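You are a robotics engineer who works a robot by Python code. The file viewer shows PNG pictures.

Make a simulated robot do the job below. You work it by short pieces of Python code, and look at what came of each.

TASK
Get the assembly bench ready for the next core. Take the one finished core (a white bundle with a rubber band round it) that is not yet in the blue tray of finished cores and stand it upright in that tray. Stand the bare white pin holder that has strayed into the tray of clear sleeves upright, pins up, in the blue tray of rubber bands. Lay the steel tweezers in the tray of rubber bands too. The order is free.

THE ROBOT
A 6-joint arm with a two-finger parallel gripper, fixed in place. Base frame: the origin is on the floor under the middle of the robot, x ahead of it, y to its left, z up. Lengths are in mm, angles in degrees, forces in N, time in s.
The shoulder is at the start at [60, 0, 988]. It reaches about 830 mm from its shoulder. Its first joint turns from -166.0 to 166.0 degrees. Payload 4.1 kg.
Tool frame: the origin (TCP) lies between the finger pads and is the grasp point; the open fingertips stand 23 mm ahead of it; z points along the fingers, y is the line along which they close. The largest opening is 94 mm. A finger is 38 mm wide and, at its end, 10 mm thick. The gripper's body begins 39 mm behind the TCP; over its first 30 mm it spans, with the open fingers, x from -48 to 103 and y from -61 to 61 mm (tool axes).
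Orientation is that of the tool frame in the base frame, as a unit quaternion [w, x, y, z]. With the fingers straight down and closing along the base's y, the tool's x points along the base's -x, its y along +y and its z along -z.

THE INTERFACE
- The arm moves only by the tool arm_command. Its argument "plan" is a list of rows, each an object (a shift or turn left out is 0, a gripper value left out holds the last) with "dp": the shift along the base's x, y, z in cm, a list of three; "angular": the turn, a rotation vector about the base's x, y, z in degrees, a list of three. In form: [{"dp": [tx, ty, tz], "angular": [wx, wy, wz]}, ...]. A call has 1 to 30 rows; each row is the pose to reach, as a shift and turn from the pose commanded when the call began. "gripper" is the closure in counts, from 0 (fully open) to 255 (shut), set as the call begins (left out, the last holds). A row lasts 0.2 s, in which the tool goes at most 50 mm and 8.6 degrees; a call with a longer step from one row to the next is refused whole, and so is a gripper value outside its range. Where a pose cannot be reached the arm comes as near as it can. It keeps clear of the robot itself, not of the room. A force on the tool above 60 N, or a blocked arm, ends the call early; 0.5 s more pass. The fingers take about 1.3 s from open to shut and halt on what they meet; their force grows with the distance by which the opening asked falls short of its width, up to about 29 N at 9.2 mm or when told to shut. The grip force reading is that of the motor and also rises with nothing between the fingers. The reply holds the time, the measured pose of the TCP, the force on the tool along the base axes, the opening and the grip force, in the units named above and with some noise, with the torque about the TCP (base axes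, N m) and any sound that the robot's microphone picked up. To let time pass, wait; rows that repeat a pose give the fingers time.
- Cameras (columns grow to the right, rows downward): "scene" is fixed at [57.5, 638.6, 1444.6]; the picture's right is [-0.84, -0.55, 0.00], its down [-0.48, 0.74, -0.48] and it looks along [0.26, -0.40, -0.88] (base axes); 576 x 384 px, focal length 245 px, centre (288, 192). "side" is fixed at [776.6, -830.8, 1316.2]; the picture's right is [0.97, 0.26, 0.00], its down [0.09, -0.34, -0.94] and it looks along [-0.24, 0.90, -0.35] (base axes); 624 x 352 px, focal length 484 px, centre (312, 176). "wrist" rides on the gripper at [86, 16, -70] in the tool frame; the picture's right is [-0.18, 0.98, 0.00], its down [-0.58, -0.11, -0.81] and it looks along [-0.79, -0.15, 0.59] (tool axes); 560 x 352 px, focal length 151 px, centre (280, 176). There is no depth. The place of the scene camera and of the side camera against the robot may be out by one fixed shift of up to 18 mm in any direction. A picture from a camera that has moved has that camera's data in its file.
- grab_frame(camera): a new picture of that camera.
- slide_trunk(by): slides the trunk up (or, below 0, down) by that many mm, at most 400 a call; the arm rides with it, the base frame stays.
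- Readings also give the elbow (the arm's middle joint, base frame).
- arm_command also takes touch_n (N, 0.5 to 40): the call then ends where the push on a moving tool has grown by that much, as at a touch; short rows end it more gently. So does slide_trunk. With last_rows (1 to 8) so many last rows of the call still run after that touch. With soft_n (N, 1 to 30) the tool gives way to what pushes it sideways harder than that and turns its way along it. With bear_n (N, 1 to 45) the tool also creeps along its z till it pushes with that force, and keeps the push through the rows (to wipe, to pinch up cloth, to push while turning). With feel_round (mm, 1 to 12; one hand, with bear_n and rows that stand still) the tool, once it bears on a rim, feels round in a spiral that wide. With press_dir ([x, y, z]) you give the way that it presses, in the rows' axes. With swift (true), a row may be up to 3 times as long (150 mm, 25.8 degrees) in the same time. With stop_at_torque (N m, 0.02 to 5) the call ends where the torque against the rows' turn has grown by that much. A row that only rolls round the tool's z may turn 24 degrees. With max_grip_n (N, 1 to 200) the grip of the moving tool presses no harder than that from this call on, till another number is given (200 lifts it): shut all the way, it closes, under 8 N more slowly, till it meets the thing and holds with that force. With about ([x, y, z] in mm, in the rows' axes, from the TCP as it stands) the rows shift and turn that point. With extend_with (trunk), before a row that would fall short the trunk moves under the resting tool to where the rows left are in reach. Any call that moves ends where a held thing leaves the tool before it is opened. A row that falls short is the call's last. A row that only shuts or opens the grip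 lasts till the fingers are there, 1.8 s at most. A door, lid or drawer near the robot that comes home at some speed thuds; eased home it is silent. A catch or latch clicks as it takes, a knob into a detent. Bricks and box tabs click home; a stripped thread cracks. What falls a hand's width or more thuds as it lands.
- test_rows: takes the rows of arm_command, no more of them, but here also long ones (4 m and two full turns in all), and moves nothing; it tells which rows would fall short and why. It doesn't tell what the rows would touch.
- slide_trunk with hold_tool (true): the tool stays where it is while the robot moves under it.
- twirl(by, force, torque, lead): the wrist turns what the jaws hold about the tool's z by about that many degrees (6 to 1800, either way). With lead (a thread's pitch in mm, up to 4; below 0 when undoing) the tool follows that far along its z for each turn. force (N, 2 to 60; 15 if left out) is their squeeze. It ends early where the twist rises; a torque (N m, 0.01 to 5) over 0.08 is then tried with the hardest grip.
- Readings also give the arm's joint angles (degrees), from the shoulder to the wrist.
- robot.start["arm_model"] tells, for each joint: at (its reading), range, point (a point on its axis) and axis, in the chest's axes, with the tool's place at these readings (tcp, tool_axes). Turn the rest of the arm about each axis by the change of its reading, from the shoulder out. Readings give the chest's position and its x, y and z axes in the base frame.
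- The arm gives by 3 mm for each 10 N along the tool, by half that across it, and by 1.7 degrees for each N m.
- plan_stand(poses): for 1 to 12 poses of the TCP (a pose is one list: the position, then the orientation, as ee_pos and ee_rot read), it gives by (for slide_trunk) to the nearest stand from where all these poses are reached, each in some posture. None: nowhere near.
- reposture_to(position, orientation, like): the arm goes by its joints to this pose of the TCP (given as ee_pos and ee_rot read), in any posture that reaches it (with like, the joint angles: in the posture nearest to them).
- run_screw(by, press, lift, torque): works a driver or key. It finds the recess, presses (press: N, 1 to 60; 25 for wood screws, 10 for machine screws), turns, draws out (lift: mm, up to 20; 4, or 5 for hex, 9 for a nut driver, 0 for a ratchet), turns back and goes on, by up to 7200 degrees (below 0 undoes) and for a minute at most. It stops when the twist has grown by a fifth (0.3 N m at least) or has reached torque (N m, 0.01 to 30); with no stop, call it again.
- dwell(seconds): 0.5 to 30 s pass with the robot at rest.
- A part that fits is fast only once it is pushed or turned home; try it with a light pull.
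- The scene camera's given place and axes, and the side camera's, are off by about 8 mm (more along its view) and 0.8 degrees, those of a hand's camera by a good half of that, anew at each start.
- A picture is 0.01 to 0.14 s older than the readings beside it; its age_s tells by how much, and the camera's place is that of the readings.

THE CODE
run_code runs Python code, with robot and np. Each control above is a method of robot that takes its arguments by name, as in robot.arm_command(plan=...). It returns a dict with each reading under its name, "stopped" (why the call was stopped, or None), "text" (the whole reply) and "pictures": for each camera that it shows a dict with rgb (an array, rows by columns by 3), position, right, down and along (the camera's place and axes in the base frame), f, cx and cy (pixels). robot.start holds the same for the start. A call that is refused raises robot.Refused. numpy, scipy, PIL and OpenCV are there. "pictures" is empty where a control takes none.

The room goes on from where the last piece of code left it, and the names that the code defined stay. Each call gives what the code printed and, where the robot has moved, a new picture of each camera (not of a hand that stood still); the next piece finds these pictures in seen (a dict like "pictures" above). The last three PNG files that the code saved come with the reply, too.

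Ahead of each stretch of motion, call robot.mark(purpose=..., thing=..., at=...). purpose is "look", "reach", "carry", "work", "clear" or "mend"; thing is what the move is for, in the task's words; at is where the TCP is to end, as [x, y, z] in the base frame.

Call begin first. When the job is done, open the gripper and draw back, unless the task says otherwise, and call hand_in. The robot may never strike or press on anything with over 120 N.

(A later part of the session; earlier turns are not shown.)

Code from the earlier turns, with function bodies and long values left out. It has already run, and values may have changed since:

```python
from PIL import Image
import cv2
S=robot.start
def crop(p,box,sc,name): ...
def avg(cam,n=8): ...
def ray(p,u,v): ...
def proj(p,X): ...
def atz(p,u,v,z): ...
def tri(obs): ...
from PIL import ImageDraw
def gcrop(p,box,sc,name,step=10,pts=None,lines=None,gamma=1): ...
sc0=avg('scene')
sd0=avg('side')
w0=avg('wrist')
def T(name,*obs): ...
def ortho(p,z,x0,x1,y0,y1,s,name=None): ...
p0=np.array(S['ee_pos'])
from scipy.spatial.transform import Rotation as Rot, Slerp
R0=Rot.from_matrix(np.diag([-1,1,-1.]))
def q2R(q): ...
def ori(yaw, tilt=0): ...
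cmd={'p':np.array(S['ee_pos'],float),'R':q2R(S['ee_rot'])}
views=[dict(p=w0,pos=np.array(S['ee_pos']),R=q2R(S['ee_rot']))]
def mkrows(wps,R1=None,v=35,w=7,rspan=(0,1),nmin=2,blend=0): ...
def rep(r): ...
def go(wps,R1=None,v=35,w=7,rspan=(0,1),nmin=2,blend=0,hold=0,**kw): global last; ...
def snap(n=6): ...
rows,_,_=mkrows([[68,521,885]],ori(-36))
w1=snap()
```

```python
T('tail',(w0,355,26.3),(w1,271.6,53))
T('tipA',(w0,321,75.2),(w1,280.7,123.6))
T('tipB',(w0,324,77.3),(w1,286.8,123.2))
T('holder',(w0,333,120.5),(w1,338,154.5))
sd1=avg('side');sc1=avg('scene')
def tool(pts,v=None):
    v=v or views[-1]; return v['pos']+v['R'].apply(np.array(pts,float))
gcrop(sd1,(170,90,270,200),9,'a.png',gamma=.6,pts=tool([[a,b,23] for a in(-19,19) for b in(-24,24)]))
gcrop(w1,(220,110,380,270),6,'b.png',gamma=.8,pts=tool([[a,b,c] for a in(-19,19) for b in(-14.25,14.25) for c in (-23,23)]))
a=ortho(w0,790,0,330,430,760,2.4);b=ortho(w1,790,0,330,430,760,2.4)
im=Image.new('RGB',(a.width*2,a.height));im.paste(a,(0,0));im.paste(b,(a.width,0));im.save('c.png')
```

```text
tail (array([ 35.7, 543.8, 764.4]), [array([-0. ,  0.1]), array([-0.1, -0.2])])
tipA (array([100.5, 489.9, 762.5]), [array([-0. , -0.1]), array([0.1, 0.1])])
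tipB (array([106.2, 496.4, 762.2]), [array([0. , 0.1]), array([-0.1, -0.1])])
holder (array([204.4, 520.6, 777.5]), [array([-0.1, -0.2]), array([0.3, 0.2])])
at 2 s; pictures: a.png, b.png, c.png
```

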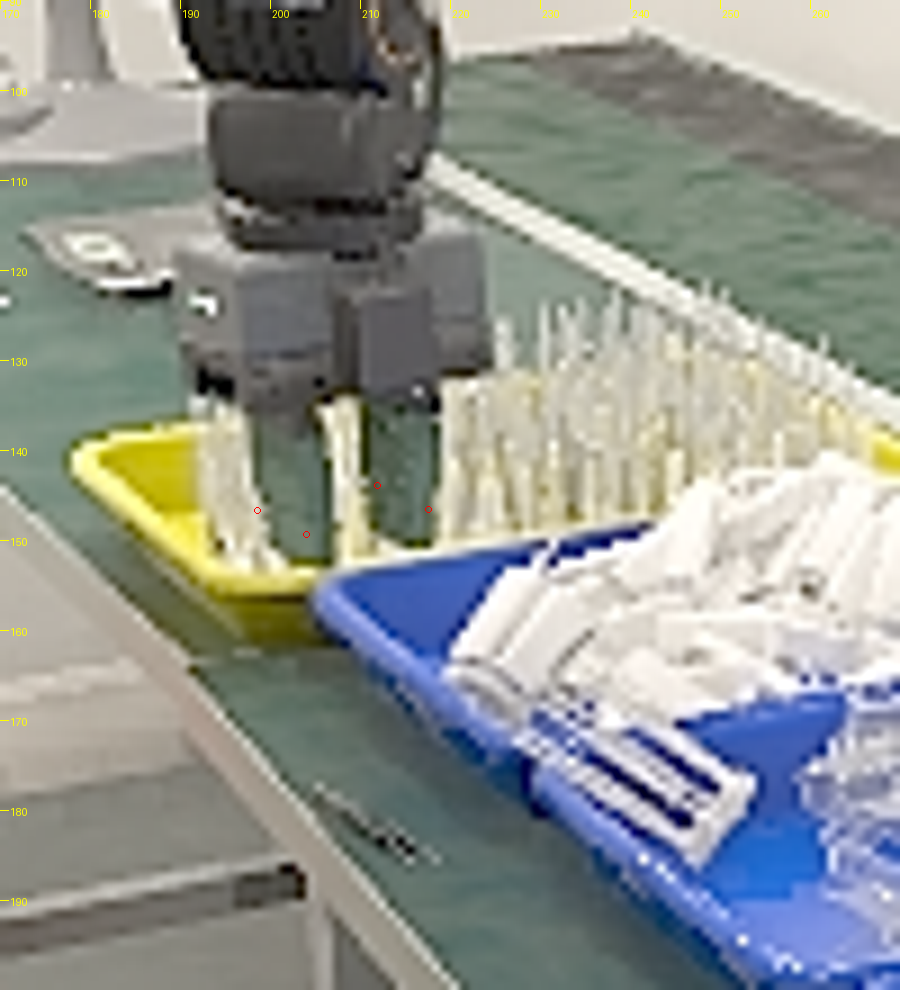

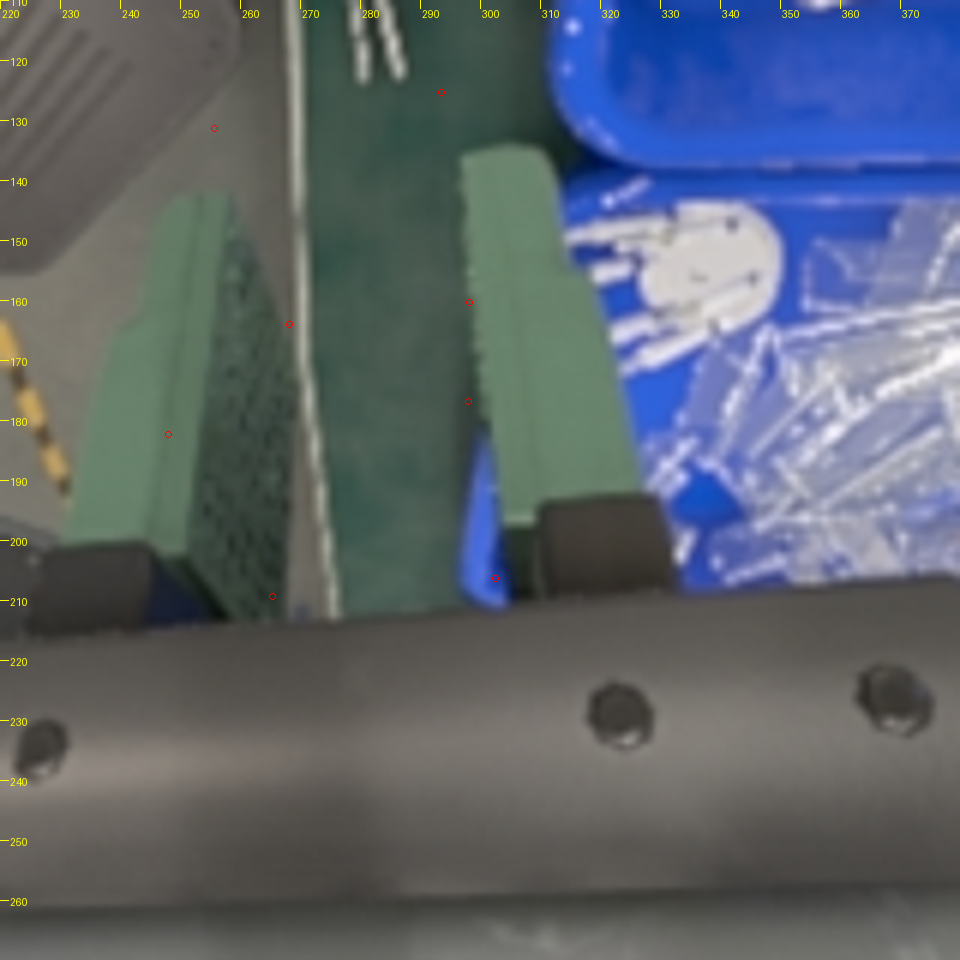

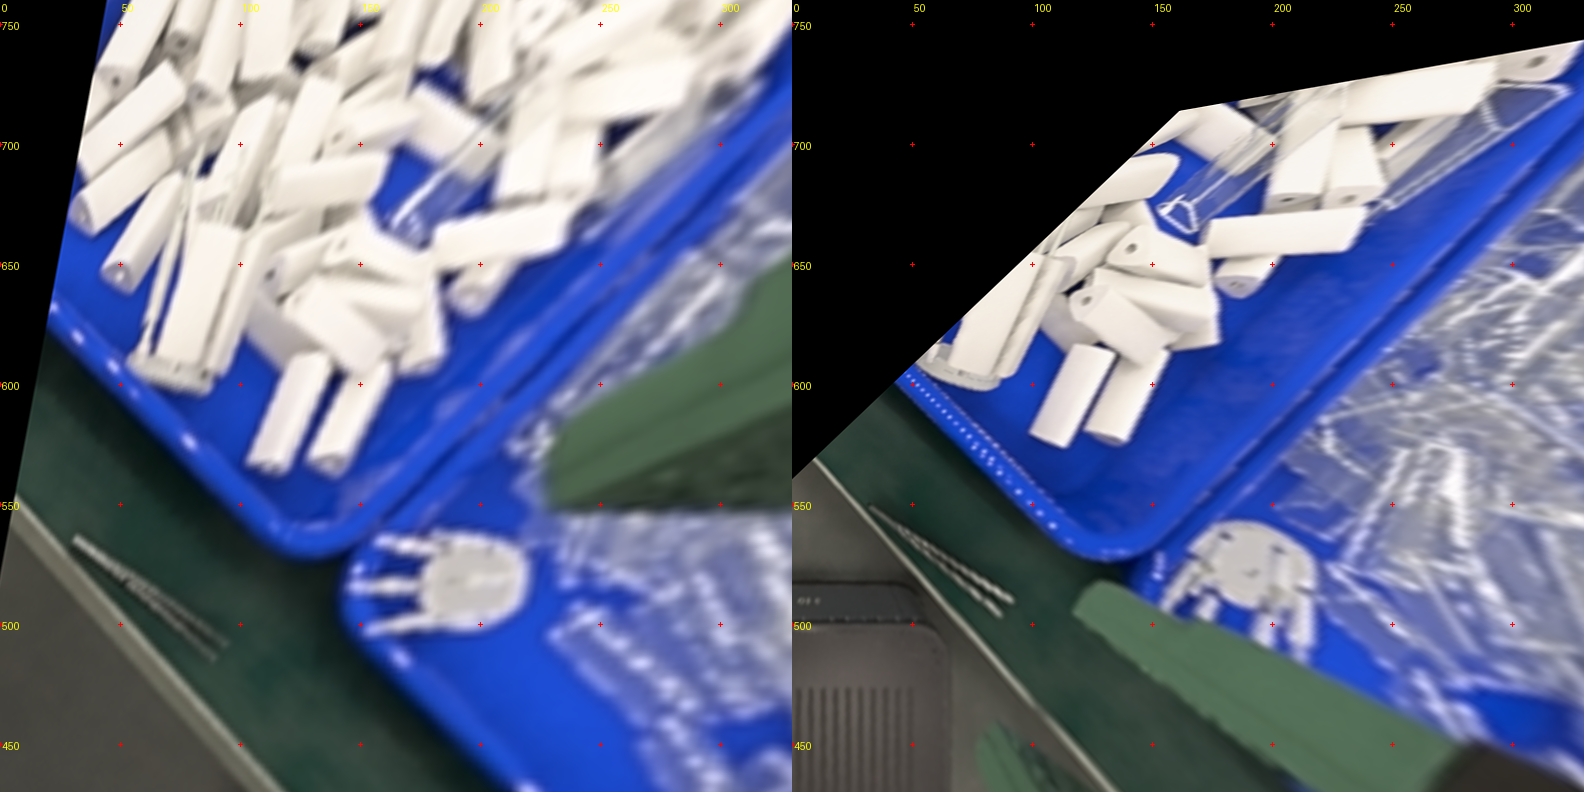

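```python
from scipy.optimize import least_squares
def toolcam(v):
    p=v['p'];Ri=v['R'].inv()
    return dict(position=Ri.apply(p['position']-v['pos']),right=Ri.apply(p['right']),down=Ri.apply(p['down']),along=Ri.apply(p['along']),f=p['f'],cx=p['cx'],cy=p['cy'])
for v in views: print(toolcam(v))
gcrop(w0,(175,140,255,225),11,'a.png',gamma=.7)
gcrop(w0,(325,120,405,210),11,'b.png',gamma=.7)
```

```text
{'position': array([ 86.53302697,  16.42696697, -69.        ]), 'right': array([-0.18063324,  0.98356323, -0.001     ]), 'down': array([-0.58301683, -0.10783418, -0.8053    ]), 'along': array([-0.79209142, -0.14491611,  0.5929    ]), 'f': 150.6, 'cx': 280.0, 'cy': 176.0}
{'position': array([ 85.86364474,  16.76030047, -70.89137352]), 'right': array([-1.83645626e-01,  9.82943702e-01, -1.48269380e-04]), 'down': array([-0.58146411, -0.10874645, -0.80626568]), 'along': array([-0.79263209, -0.14802133,  0.59150776]), 'f': 150.6, 'cx': 280.0, 'cy': 176.0}
at 2 s; pictures: a.png, b.png
```

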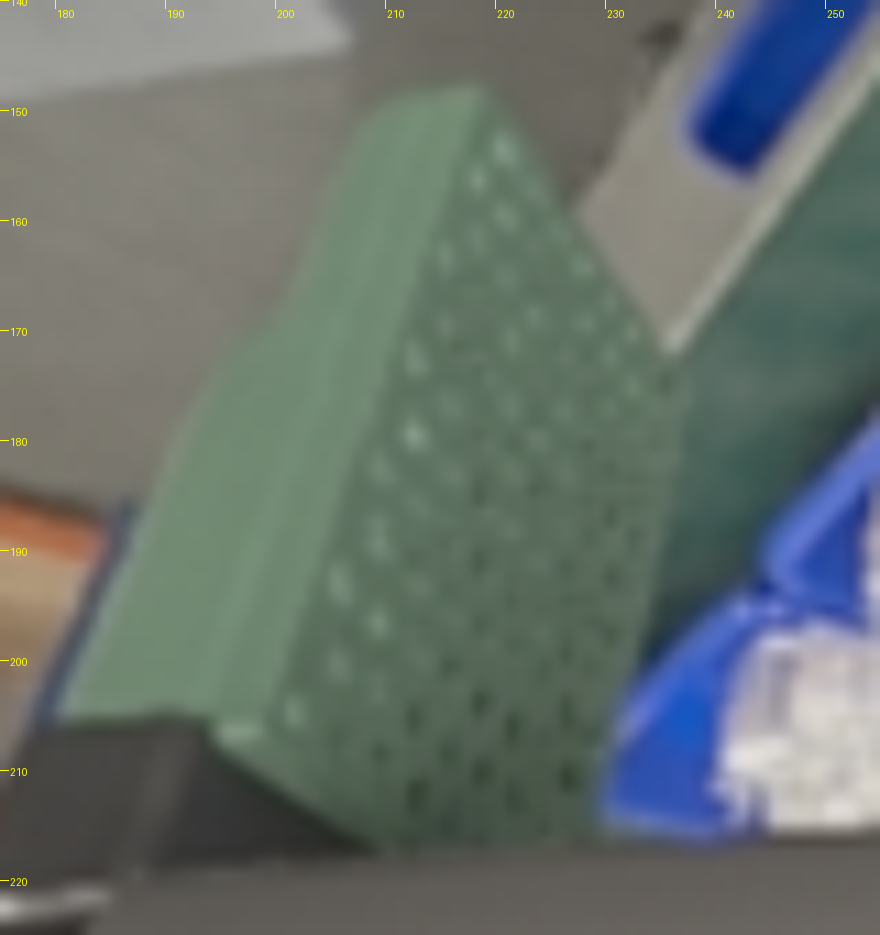

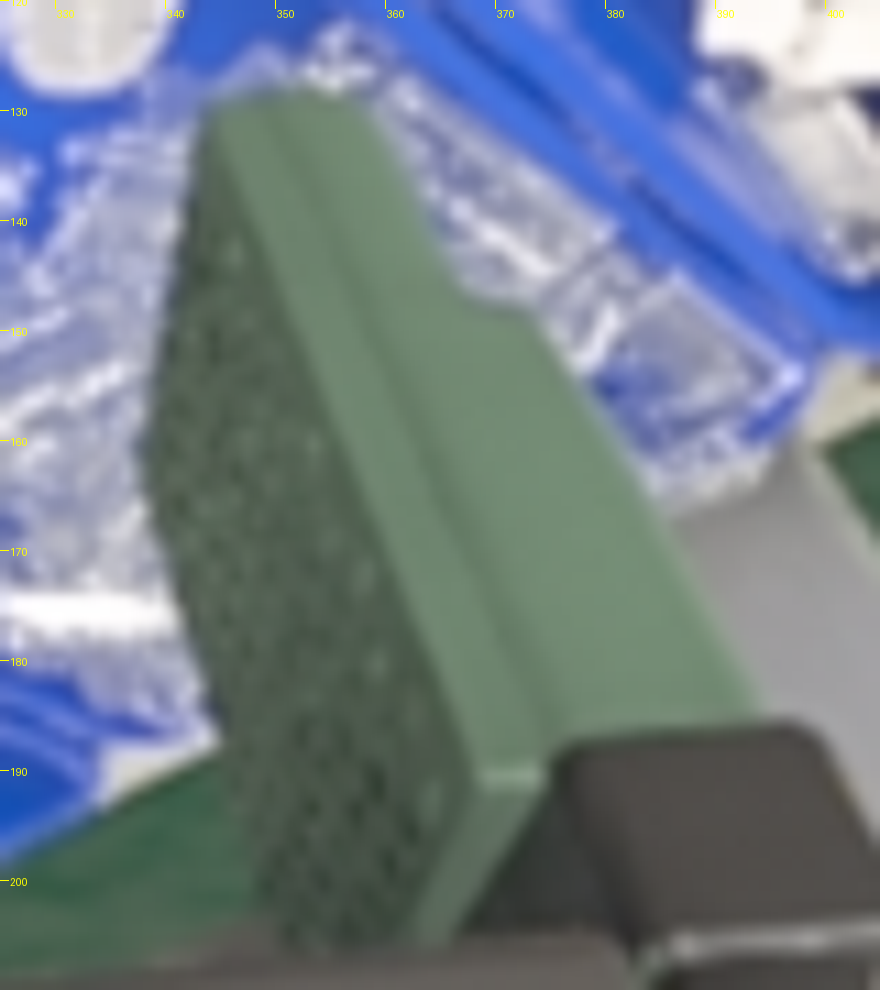

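```python
C0=dict(position=np.array([86.2,16.3,-70.]),f=150.6,cx=280.,cy=176.)
M=np.mean([[toolcam(v)[k] for k in('right','down','along')] for v in views],0); U,_,Vt=np.linalg.svd(M); M0=U@Vt
C0.update(right=M0[0],down=M0[1],along=M0[2])
def corr(p,x):
    # x: shift (tool axes) and turn (tool axes, deg)
    Mw=np.array([p['right'],p['down'],p['along']]); Rt=Mw.T@M0
    Mn=(Rt@Rot.from_rotvec(x[3:6],degrees=True).as_matrix()@M0.T).T
    q=dict(p); q.update(position=p['position']+Rt@x[:3],right=Mn[0],down=Mn[1],along=Mn[2]); return q
fo=[(1,-46.95,0,219,147.7),(-1,-46.95,0,237.3,174),(1,46.95,0,343.3,129.3),(-1,46.95,0,337.7,161.5),(1,-46.95,1,199,206.5),(1,46.95,1,368.5,190.5),
(1,-14.25,0,258.2,142),(1,14.25,0,296.5,136),(1,-14.25,1,251.3,202.3),(1,14.25,1,303.3,196.5)]
def fres(x):
    c=corr(C0,x);w,zt,w2=x[6:9]
    r=[(proj(c,[s*(w2 if t else w),y,zt if t else 23])-[u,v])/0.5 for s,y,t,u,v in fo]
    return np.r_[np.ravel(r),x[:3]/4,x[3:6]/0.4,(w2-w)/1]
o=least_squares(fres,[0,0,0,0,0,0,17,-23,17]);print(o.x.round(2),o.fun.round(1)); print(np.sqrt(np.diag(np.linalg.inv(o.jac.T@o.jac))).round(2))
cx=o.x.copy()
a0,a1=corr(w0,cx),corr(w1,cx)
T('tail',(a0,355,26.3),(a1,271.6,53))
T('tipA',(a0,321,75.2),(a1,280.7,123.6))
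T('tipB',(a0,324,77.3),(a1,286.8,123.2))
T('holder',(a0,333,120.5),(a1,338,154.5))
T('white piece corner',(a0,396,43),(a1,355,22))
T('white piece corner',(a0,393,55),(a1,358,46))
```

```text
[  3.18  -0.93   4.49  -0.22   0.07   0.24  17.29 -26.95  17.34] [-0.2  0.5 -0.6 -0.  -0.  -0.7 -0.4  0.2 -0.2  0.1  0.3  0.5  1.2 -0.3
 -0.2  0.2  0.7 -1.4 -0.9  0.7  0.8 -0.2  1.1 -0.6  0.2  0.6  0. ]
[0.71 0.43 0.68 0.16 0.36 0.21 0.28 0.43 0.56]
tail (array([ 33.1, 545. , 757.2]), [array([-0. ,  0.1]), array([-0.1, -0.1])])
tipA (array([ 98.2, 490.2, 755.5]), [array([-0. , -0.1]), array([0. , 0.1])])
tipB (array([104. , 496.8, 755.2]), [array([0. , 0.2]), array([-0.2, -0.1])])
holder (array([203.1, 520.7, 770.9]), [array([-0. , -0.1]), array([0.1, 0.1])])
white piece corner (array([ 63.6, 610.3, 781.6]), [array([-0.1,  0.8]), array([-0.9, -1.3])])
white piece corner (array([ 74.5, 603.9, 795.7]), [array([-0. ,  0.1]), array([-0.2, -0.2])])
at 2 s; pictures: none, as the robot has not moved
```

```python
robot.mark(purpose='reach',thing='steel tweezers',at=[66,520,774])
go([[66,520,795]],ori(-37),v=25,gripper=190)
w2=snap();a2=corr(w2,cx)
gcrop(a2,(220,60,400,220),6,'a.png',pts=[[33.1,545,757.2],[98.2,490.2,755.5],[104,496.8,755.2]],gamma=.8)
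```

```text
5 rows
time: 3.7
ee_pos: [65.7, 520.9, 793.7]
ee_rot: [0.0, 0.316, 0.949, -0.001]
force: [0.1, -0.3, 0.0]
wrist_torque: [0.02, -0.01, 0.01]
finger_gap: 24.3
grip_force: 0.1
joint angles: [-89.4, 46.3, 0.0, 87.4, 0.1, 46.3, 126.2]
elbow: [61.5, 251.1, 1177.8]
joints allow a turn about the tool's z of: [40.0, -300.0]
trunk travel left (down, up): [-418.0, 172.0]
chest position: [0.6, -0.1, 988.5]
chest axes: [[1.0, 0.0, 0.0], [0.0, 1.0, -0.0003], [0.0, 0.0003, 1.0]]
at 4 s; pictures: scene, wrist, side, a.png
```

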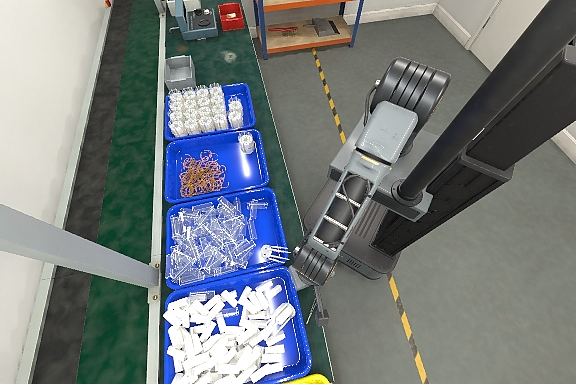

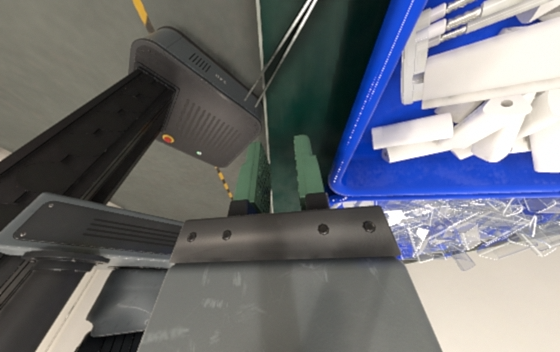

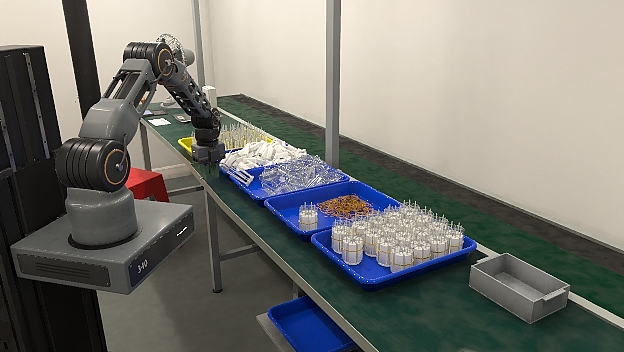

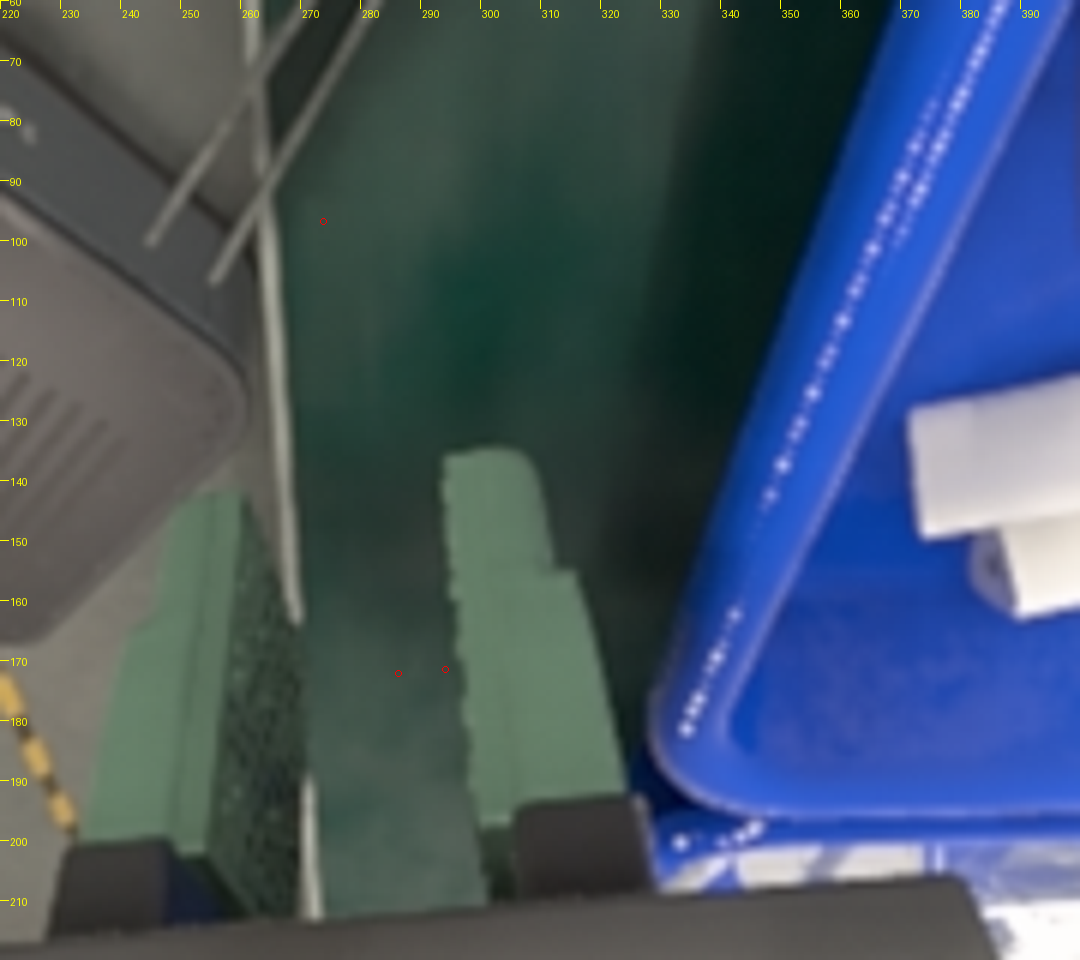

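```python
w2b=snap();a2=corr(w2b,cx);sd2=avg('side');sc2=avg('scene')
print(np.abs(w2b['rgb']-w2['rgb'])[:120,230:330].max())
gcrop(a2,(220,0,380,130),7,'a.png',gamma=.8)
ortho(a2,756,-80,110,470,660,5,'b.png')
gcrop(sc2,(280,260,360,350),8,'c1.png',gamma=.8);gcrop(sd2,(170,130,260,200),9,'c2.png',gamma=.7)
def side(names,out):
    ims=[Image.open(n) for n in names]; im=Image.new('RGB',(sum(i.width for i in ims),max(i.height for i in ims)));x=0
    for i in ims: im.paste(i,(x,0));x+=i.width
    import os
    for n in names: os.remove(n)
    im.save(out)
side(['c1.png','c2.png'],'c.png')
print(atz(a2,244.7,101,755.5),atz(a2,255.3,107.5,755.5))
```

```text
8.166666666666671
[ 20.39174223 528.56015336 755.5       ] [ 28.55541635 529.60493141 755.5       ]
at 4 s; pictures: a.png, b.png, c.png
```

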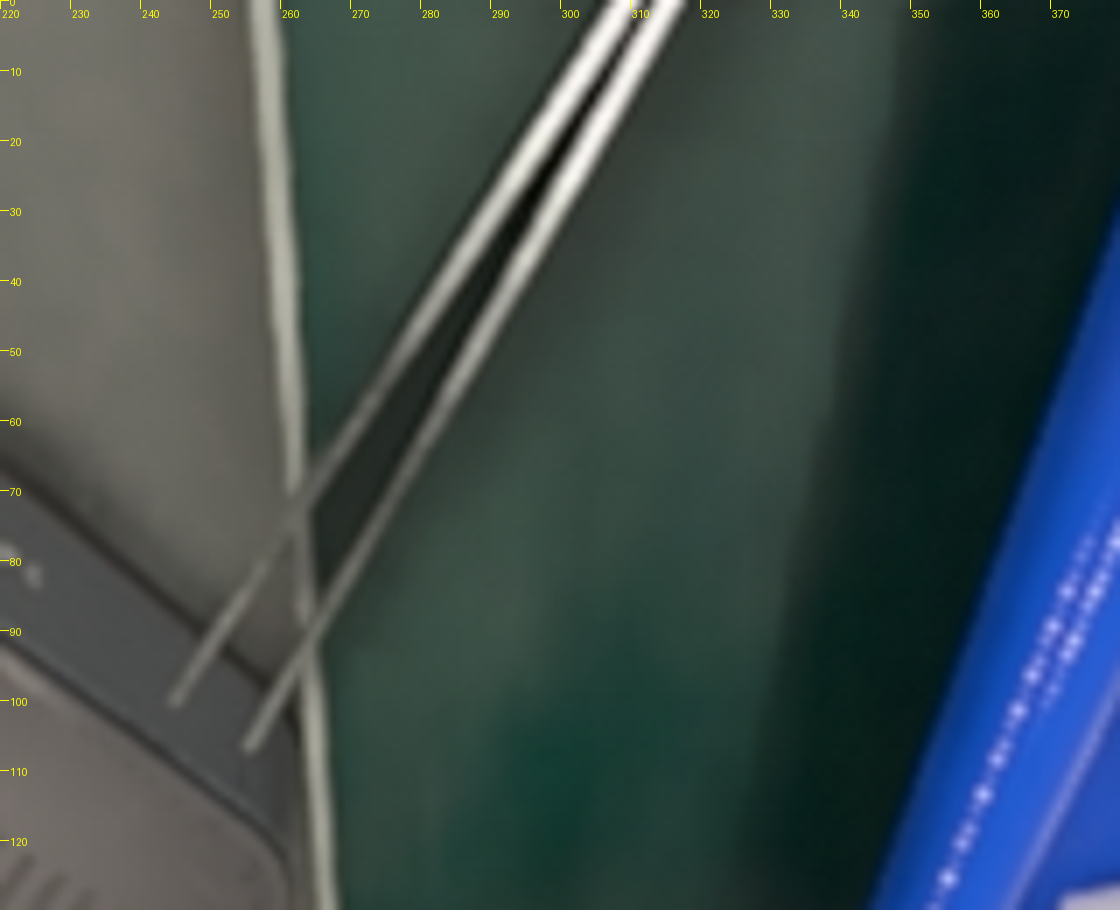

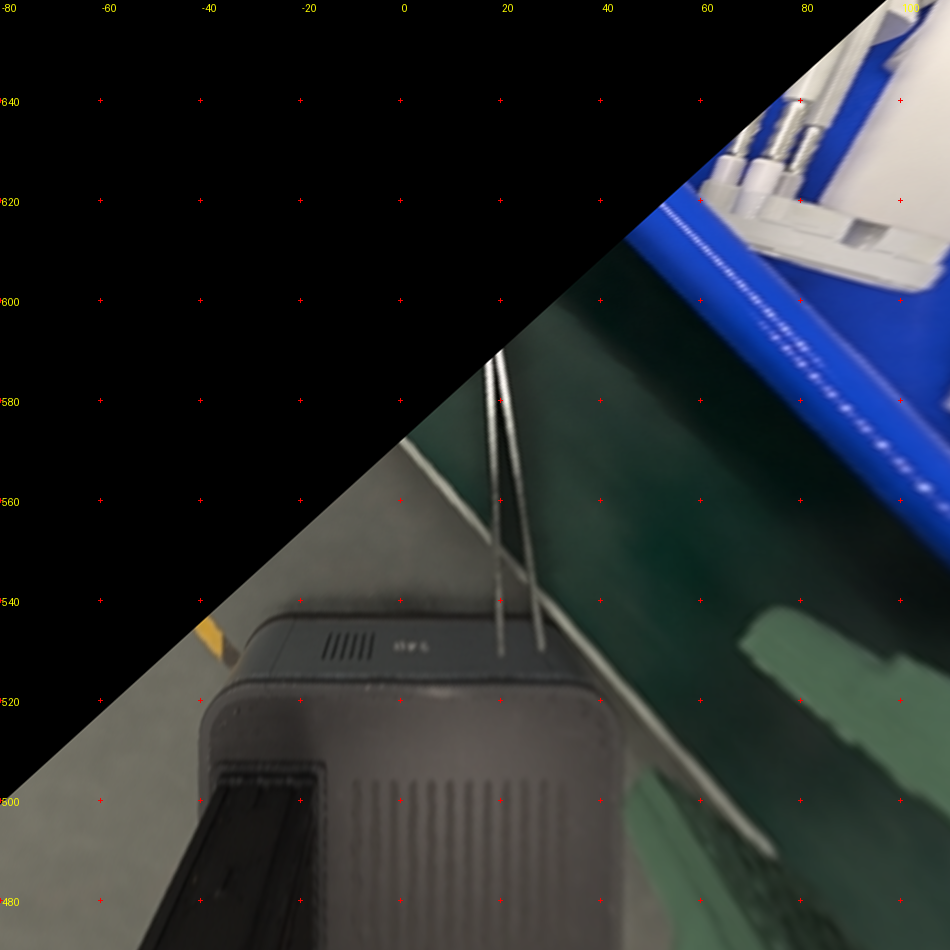

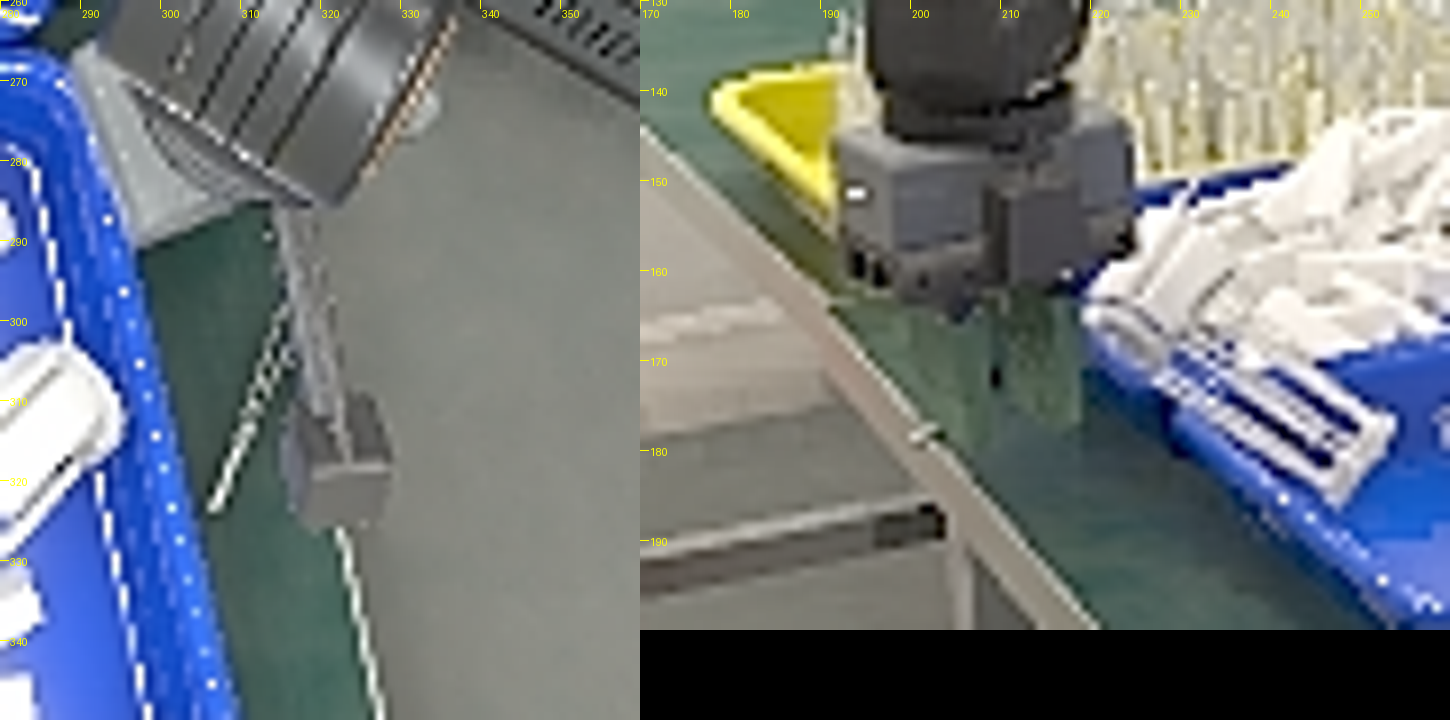

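```python
for i,(a,n) in enumerate(((a0,'o0.png'),(a1,'o1.png'),(a2,'o2.png'))): ortho(a,785,-20,160,500,720,3,n)
side(['o0.png','o1.png','o2.png'],'a.png')
for yaw in(-76,-78,-84):
    rows,_,_=mkrows([[21,566,774]],ori(yaw));print(yaw,robot.test_rows(plan=rows)['text'])
print(atz(sc2,306.5,324,745.7)-atz(sc0,314.6,294.5,745.7)+[33.1,545,757.2])
gcrop(sc0,(230,270,330,384),8,'b.png',gamma=2.5)
gcrop(sd0,(195,130,300,190),11,'c.png',gamma=1.5)
```

```text
-76 every row is in reach
-78 every row is in reach
-84 would fall short: row 8 (row 8: joint 6 at its end (1 is at the shoulder); short by 5.0 mm and 5.0 degrees; no clear posture reaches the last pose from here; it does with the tool turned by [-2.0, 15.0, 0.0] degrees about the base axes; with extend_with the robot looks for a place from which the rows are in reach)
[ 15.44467274 615.57020569 757.2       ]
at 4 s; pictures: scene, wrist, side, a.png, b.png, c.png
```

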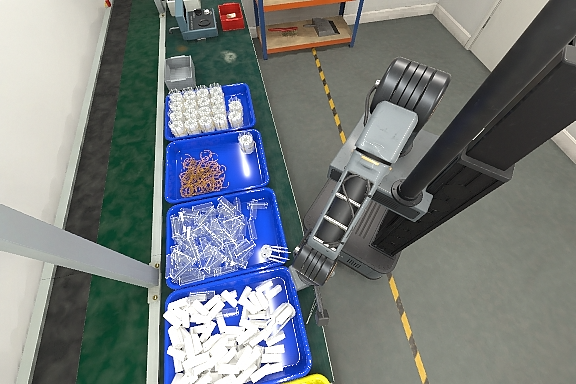

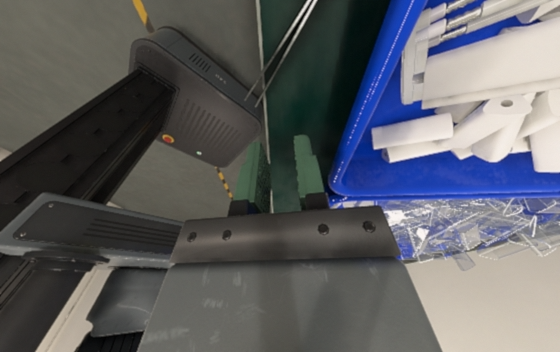

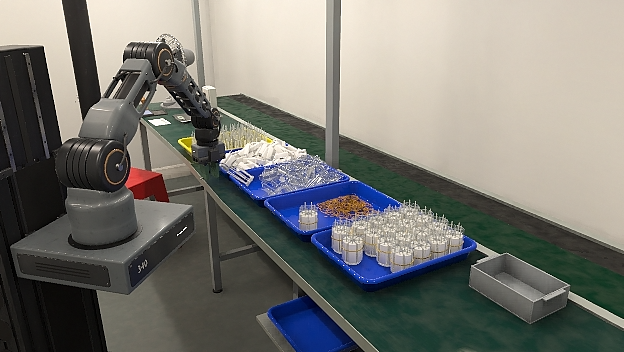

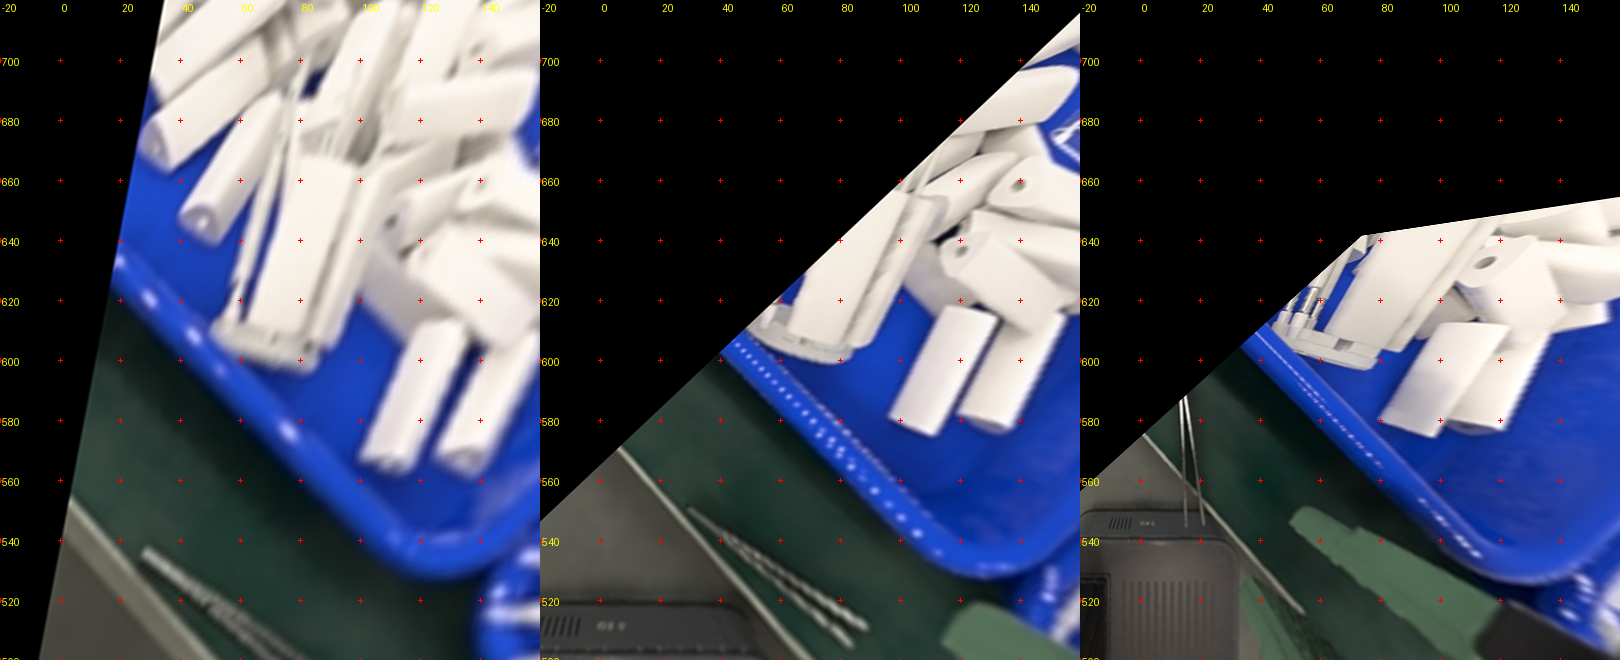

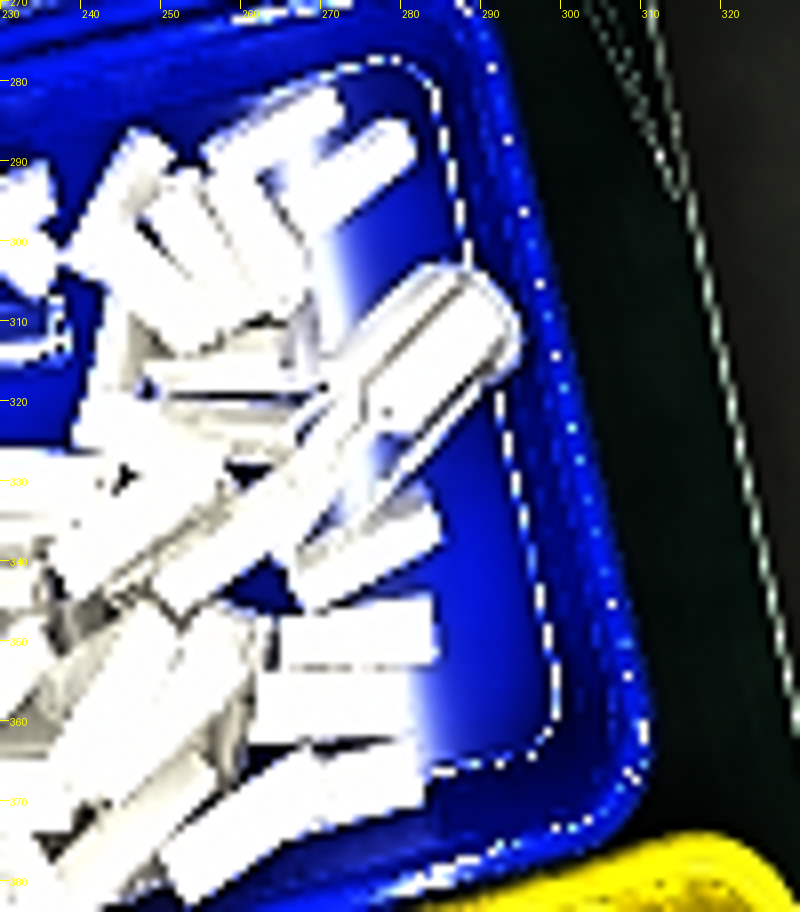

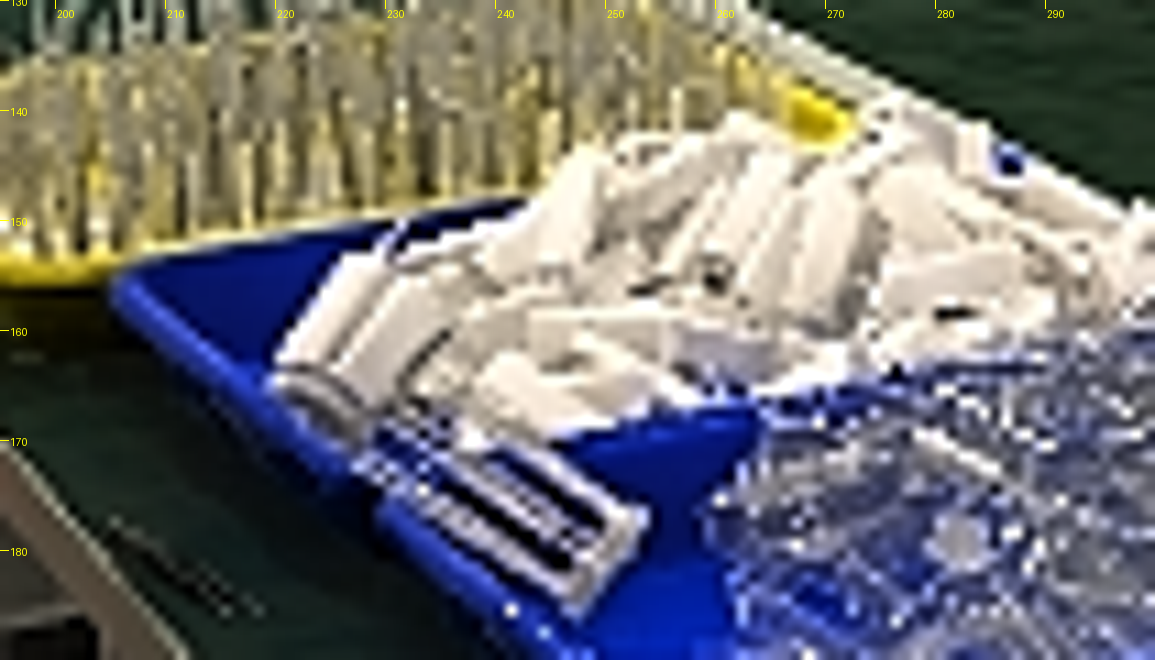

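```python
cmd['p']=cmd['p']+[-0.3,0.5,-1.0]
robot.mark(purpose='reach',thing='steel tweezers',at=[20.5,566,774])
go([[20.5,566,792]],ori(-78),v=16,w=7,gripper=198)
w3=snap();a3=corr(w3,cx)
gcrop(a3,(220,60,400,220),6,'a.png',gamma=.8,pts=[[20.4,528.6,755.5],[28.6,529.6,755.5],[15.8,614.5,757]])
ortho(a3,756,-50,110,490,660,5,'b.png')
```

```text
8 rows
time: 6.0
ee_pos: [19.4, 564.7, 793.2]
ee_rot: [-0.001, 0.629, 0.777, -0.002]
force: [-0.3, 0.8, 0.3]
wrist_torque: [0.01, 0.01, -0.01]
finger_gap: 21.4
grip_force: 0.0
joint angles: [-94.0, 54.1, 0.0, 72.3, 0.2, 53.7, 171.8]
elbow: [42.8, 273.2, 1139.8]
joints allow a turn about the tool's z of: [0.0, -340.0]
trunk travel left (down, up): [-418.0, 172.0]
chest position: [0.6, -0.3, 988.5]
chest axes: [[1.0, 0.0, 0.0], [0.0, 1.0, 0.0], [0.0, 0.0, 1.0]]
at 6 s; pictures: scene, wrist, side, a.png, b.png
```

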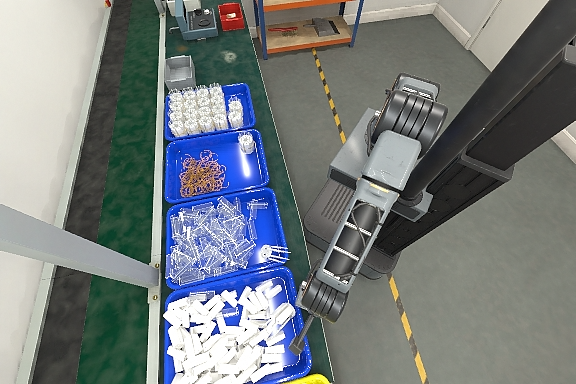

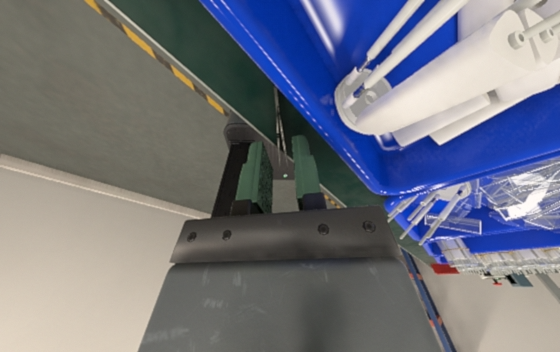

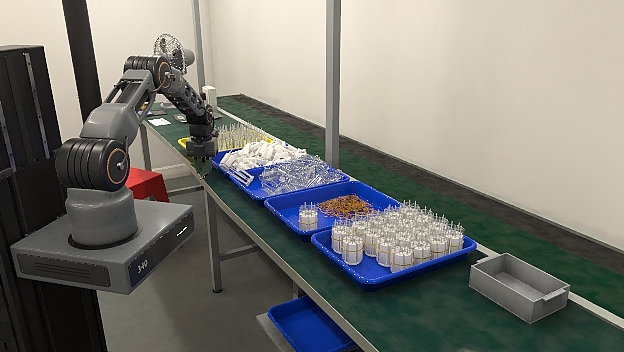

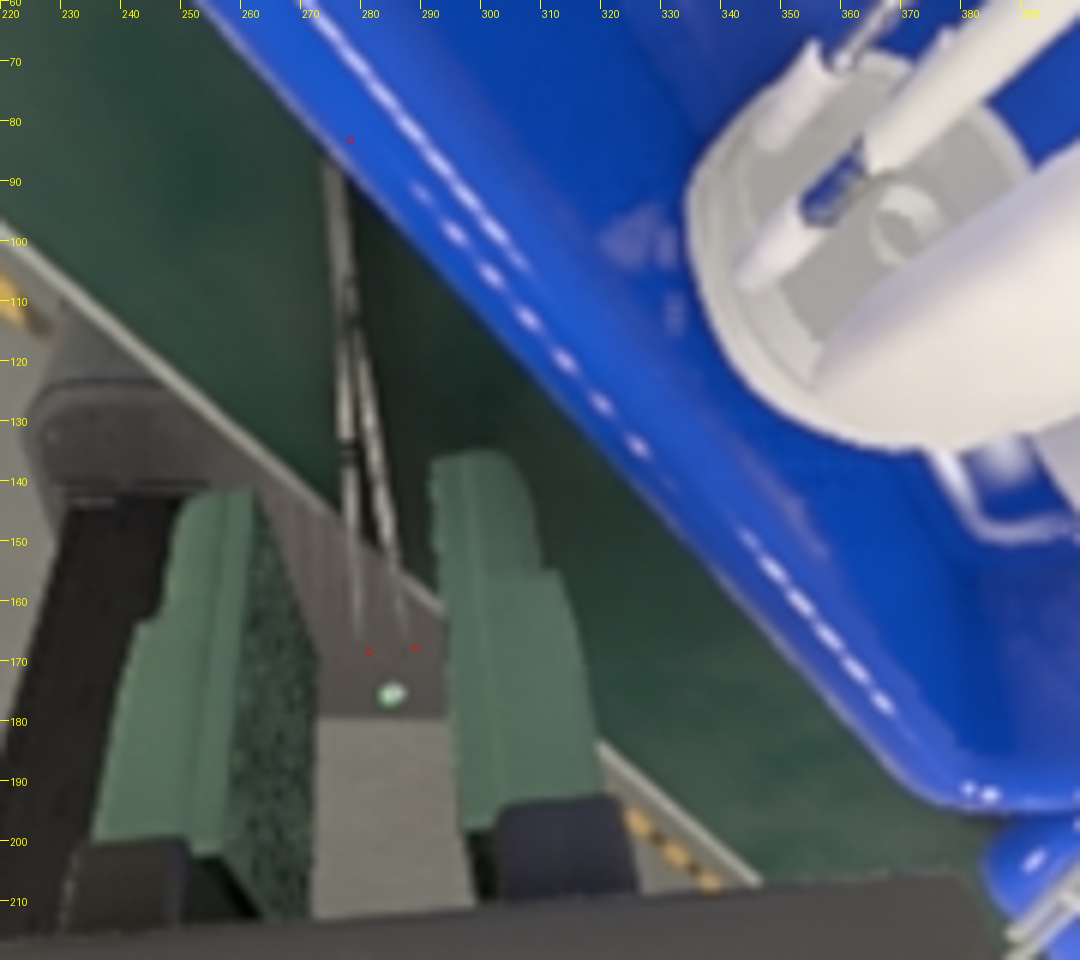

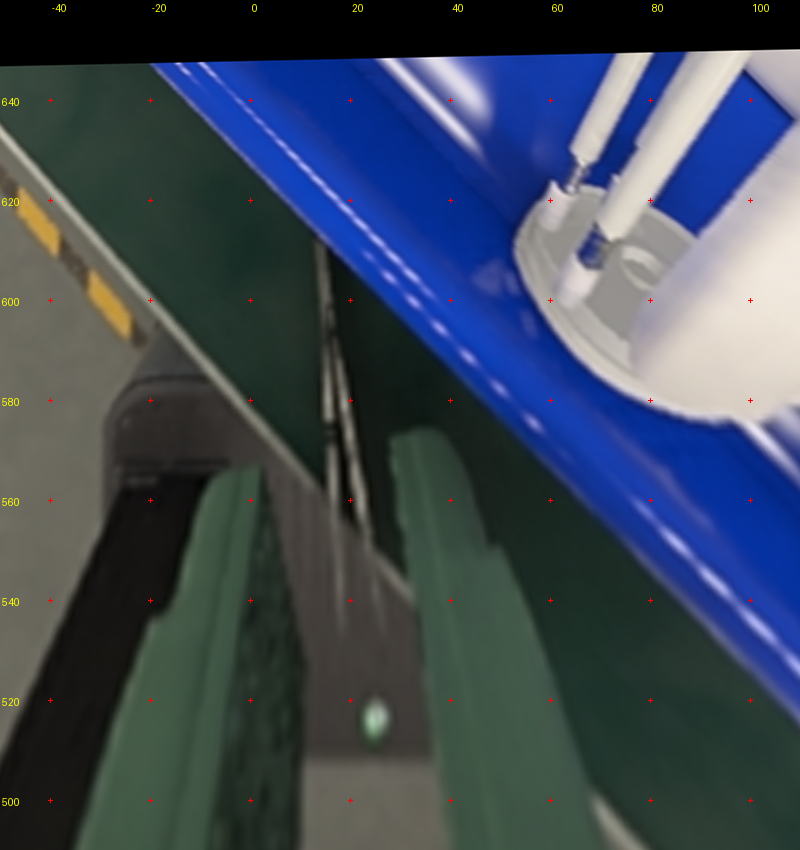

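```python
T('tipA',(a2,244.7,101),(a3,279.8,166.5));T('tipB',(a2,255.3,107.5),(a3,287.5,165.5))
print(a3['position']-cmd['R'].apply(C0['position']+cx[:3]))
go([[20,567,773]],v=6,touch_n=3)
w4=snap();a4=corr(w4,cx)
gcrop(a4,(220,60,400,220),6,'a.png',gamma=.8)
```

```text
tipA (array([ 19.7, 527.1, 751.8]), [array([-1.3, -1.7]), array([1.1, 0.4])])
tipB (array([ 28.3, 527.7, 750.9]), [array([-1.2, -1.7]), array([1.2, 0.5])])
[ 19.26797055 565.47540599 793.19085559]
4 rows
time: 7.2
ee_pos: [20.8, 566.2, 774.5]
ee_rot: [-0.001, 0.628, 0.778, -0.001]
force: [-0.2, 0.0, -0.4]
wrist_torque: [0.01, 0.0, 0.0]
finger_gap: 21.4
grip_force: 0.0
joint angles: [-94.0, 56.5, 0.0, 71.5, 0.2, 52.2, 171.7]
elbow: [40.3, 279.4, 1128.0]
joints allow a turn about the tool's z of: [0.0, -340.0]
trunk travel left (down, up): [-418.0, 172.0]
chest position: [0.5, -0.1, 988.5]
chest axes: [[1.0, 0.0, 0.0001], [0.0, 1.0, -0.0003], [-0.0001, 0.0003, 1.0]]
at 7 s; pictures: scene, wrist, side, a.png
```

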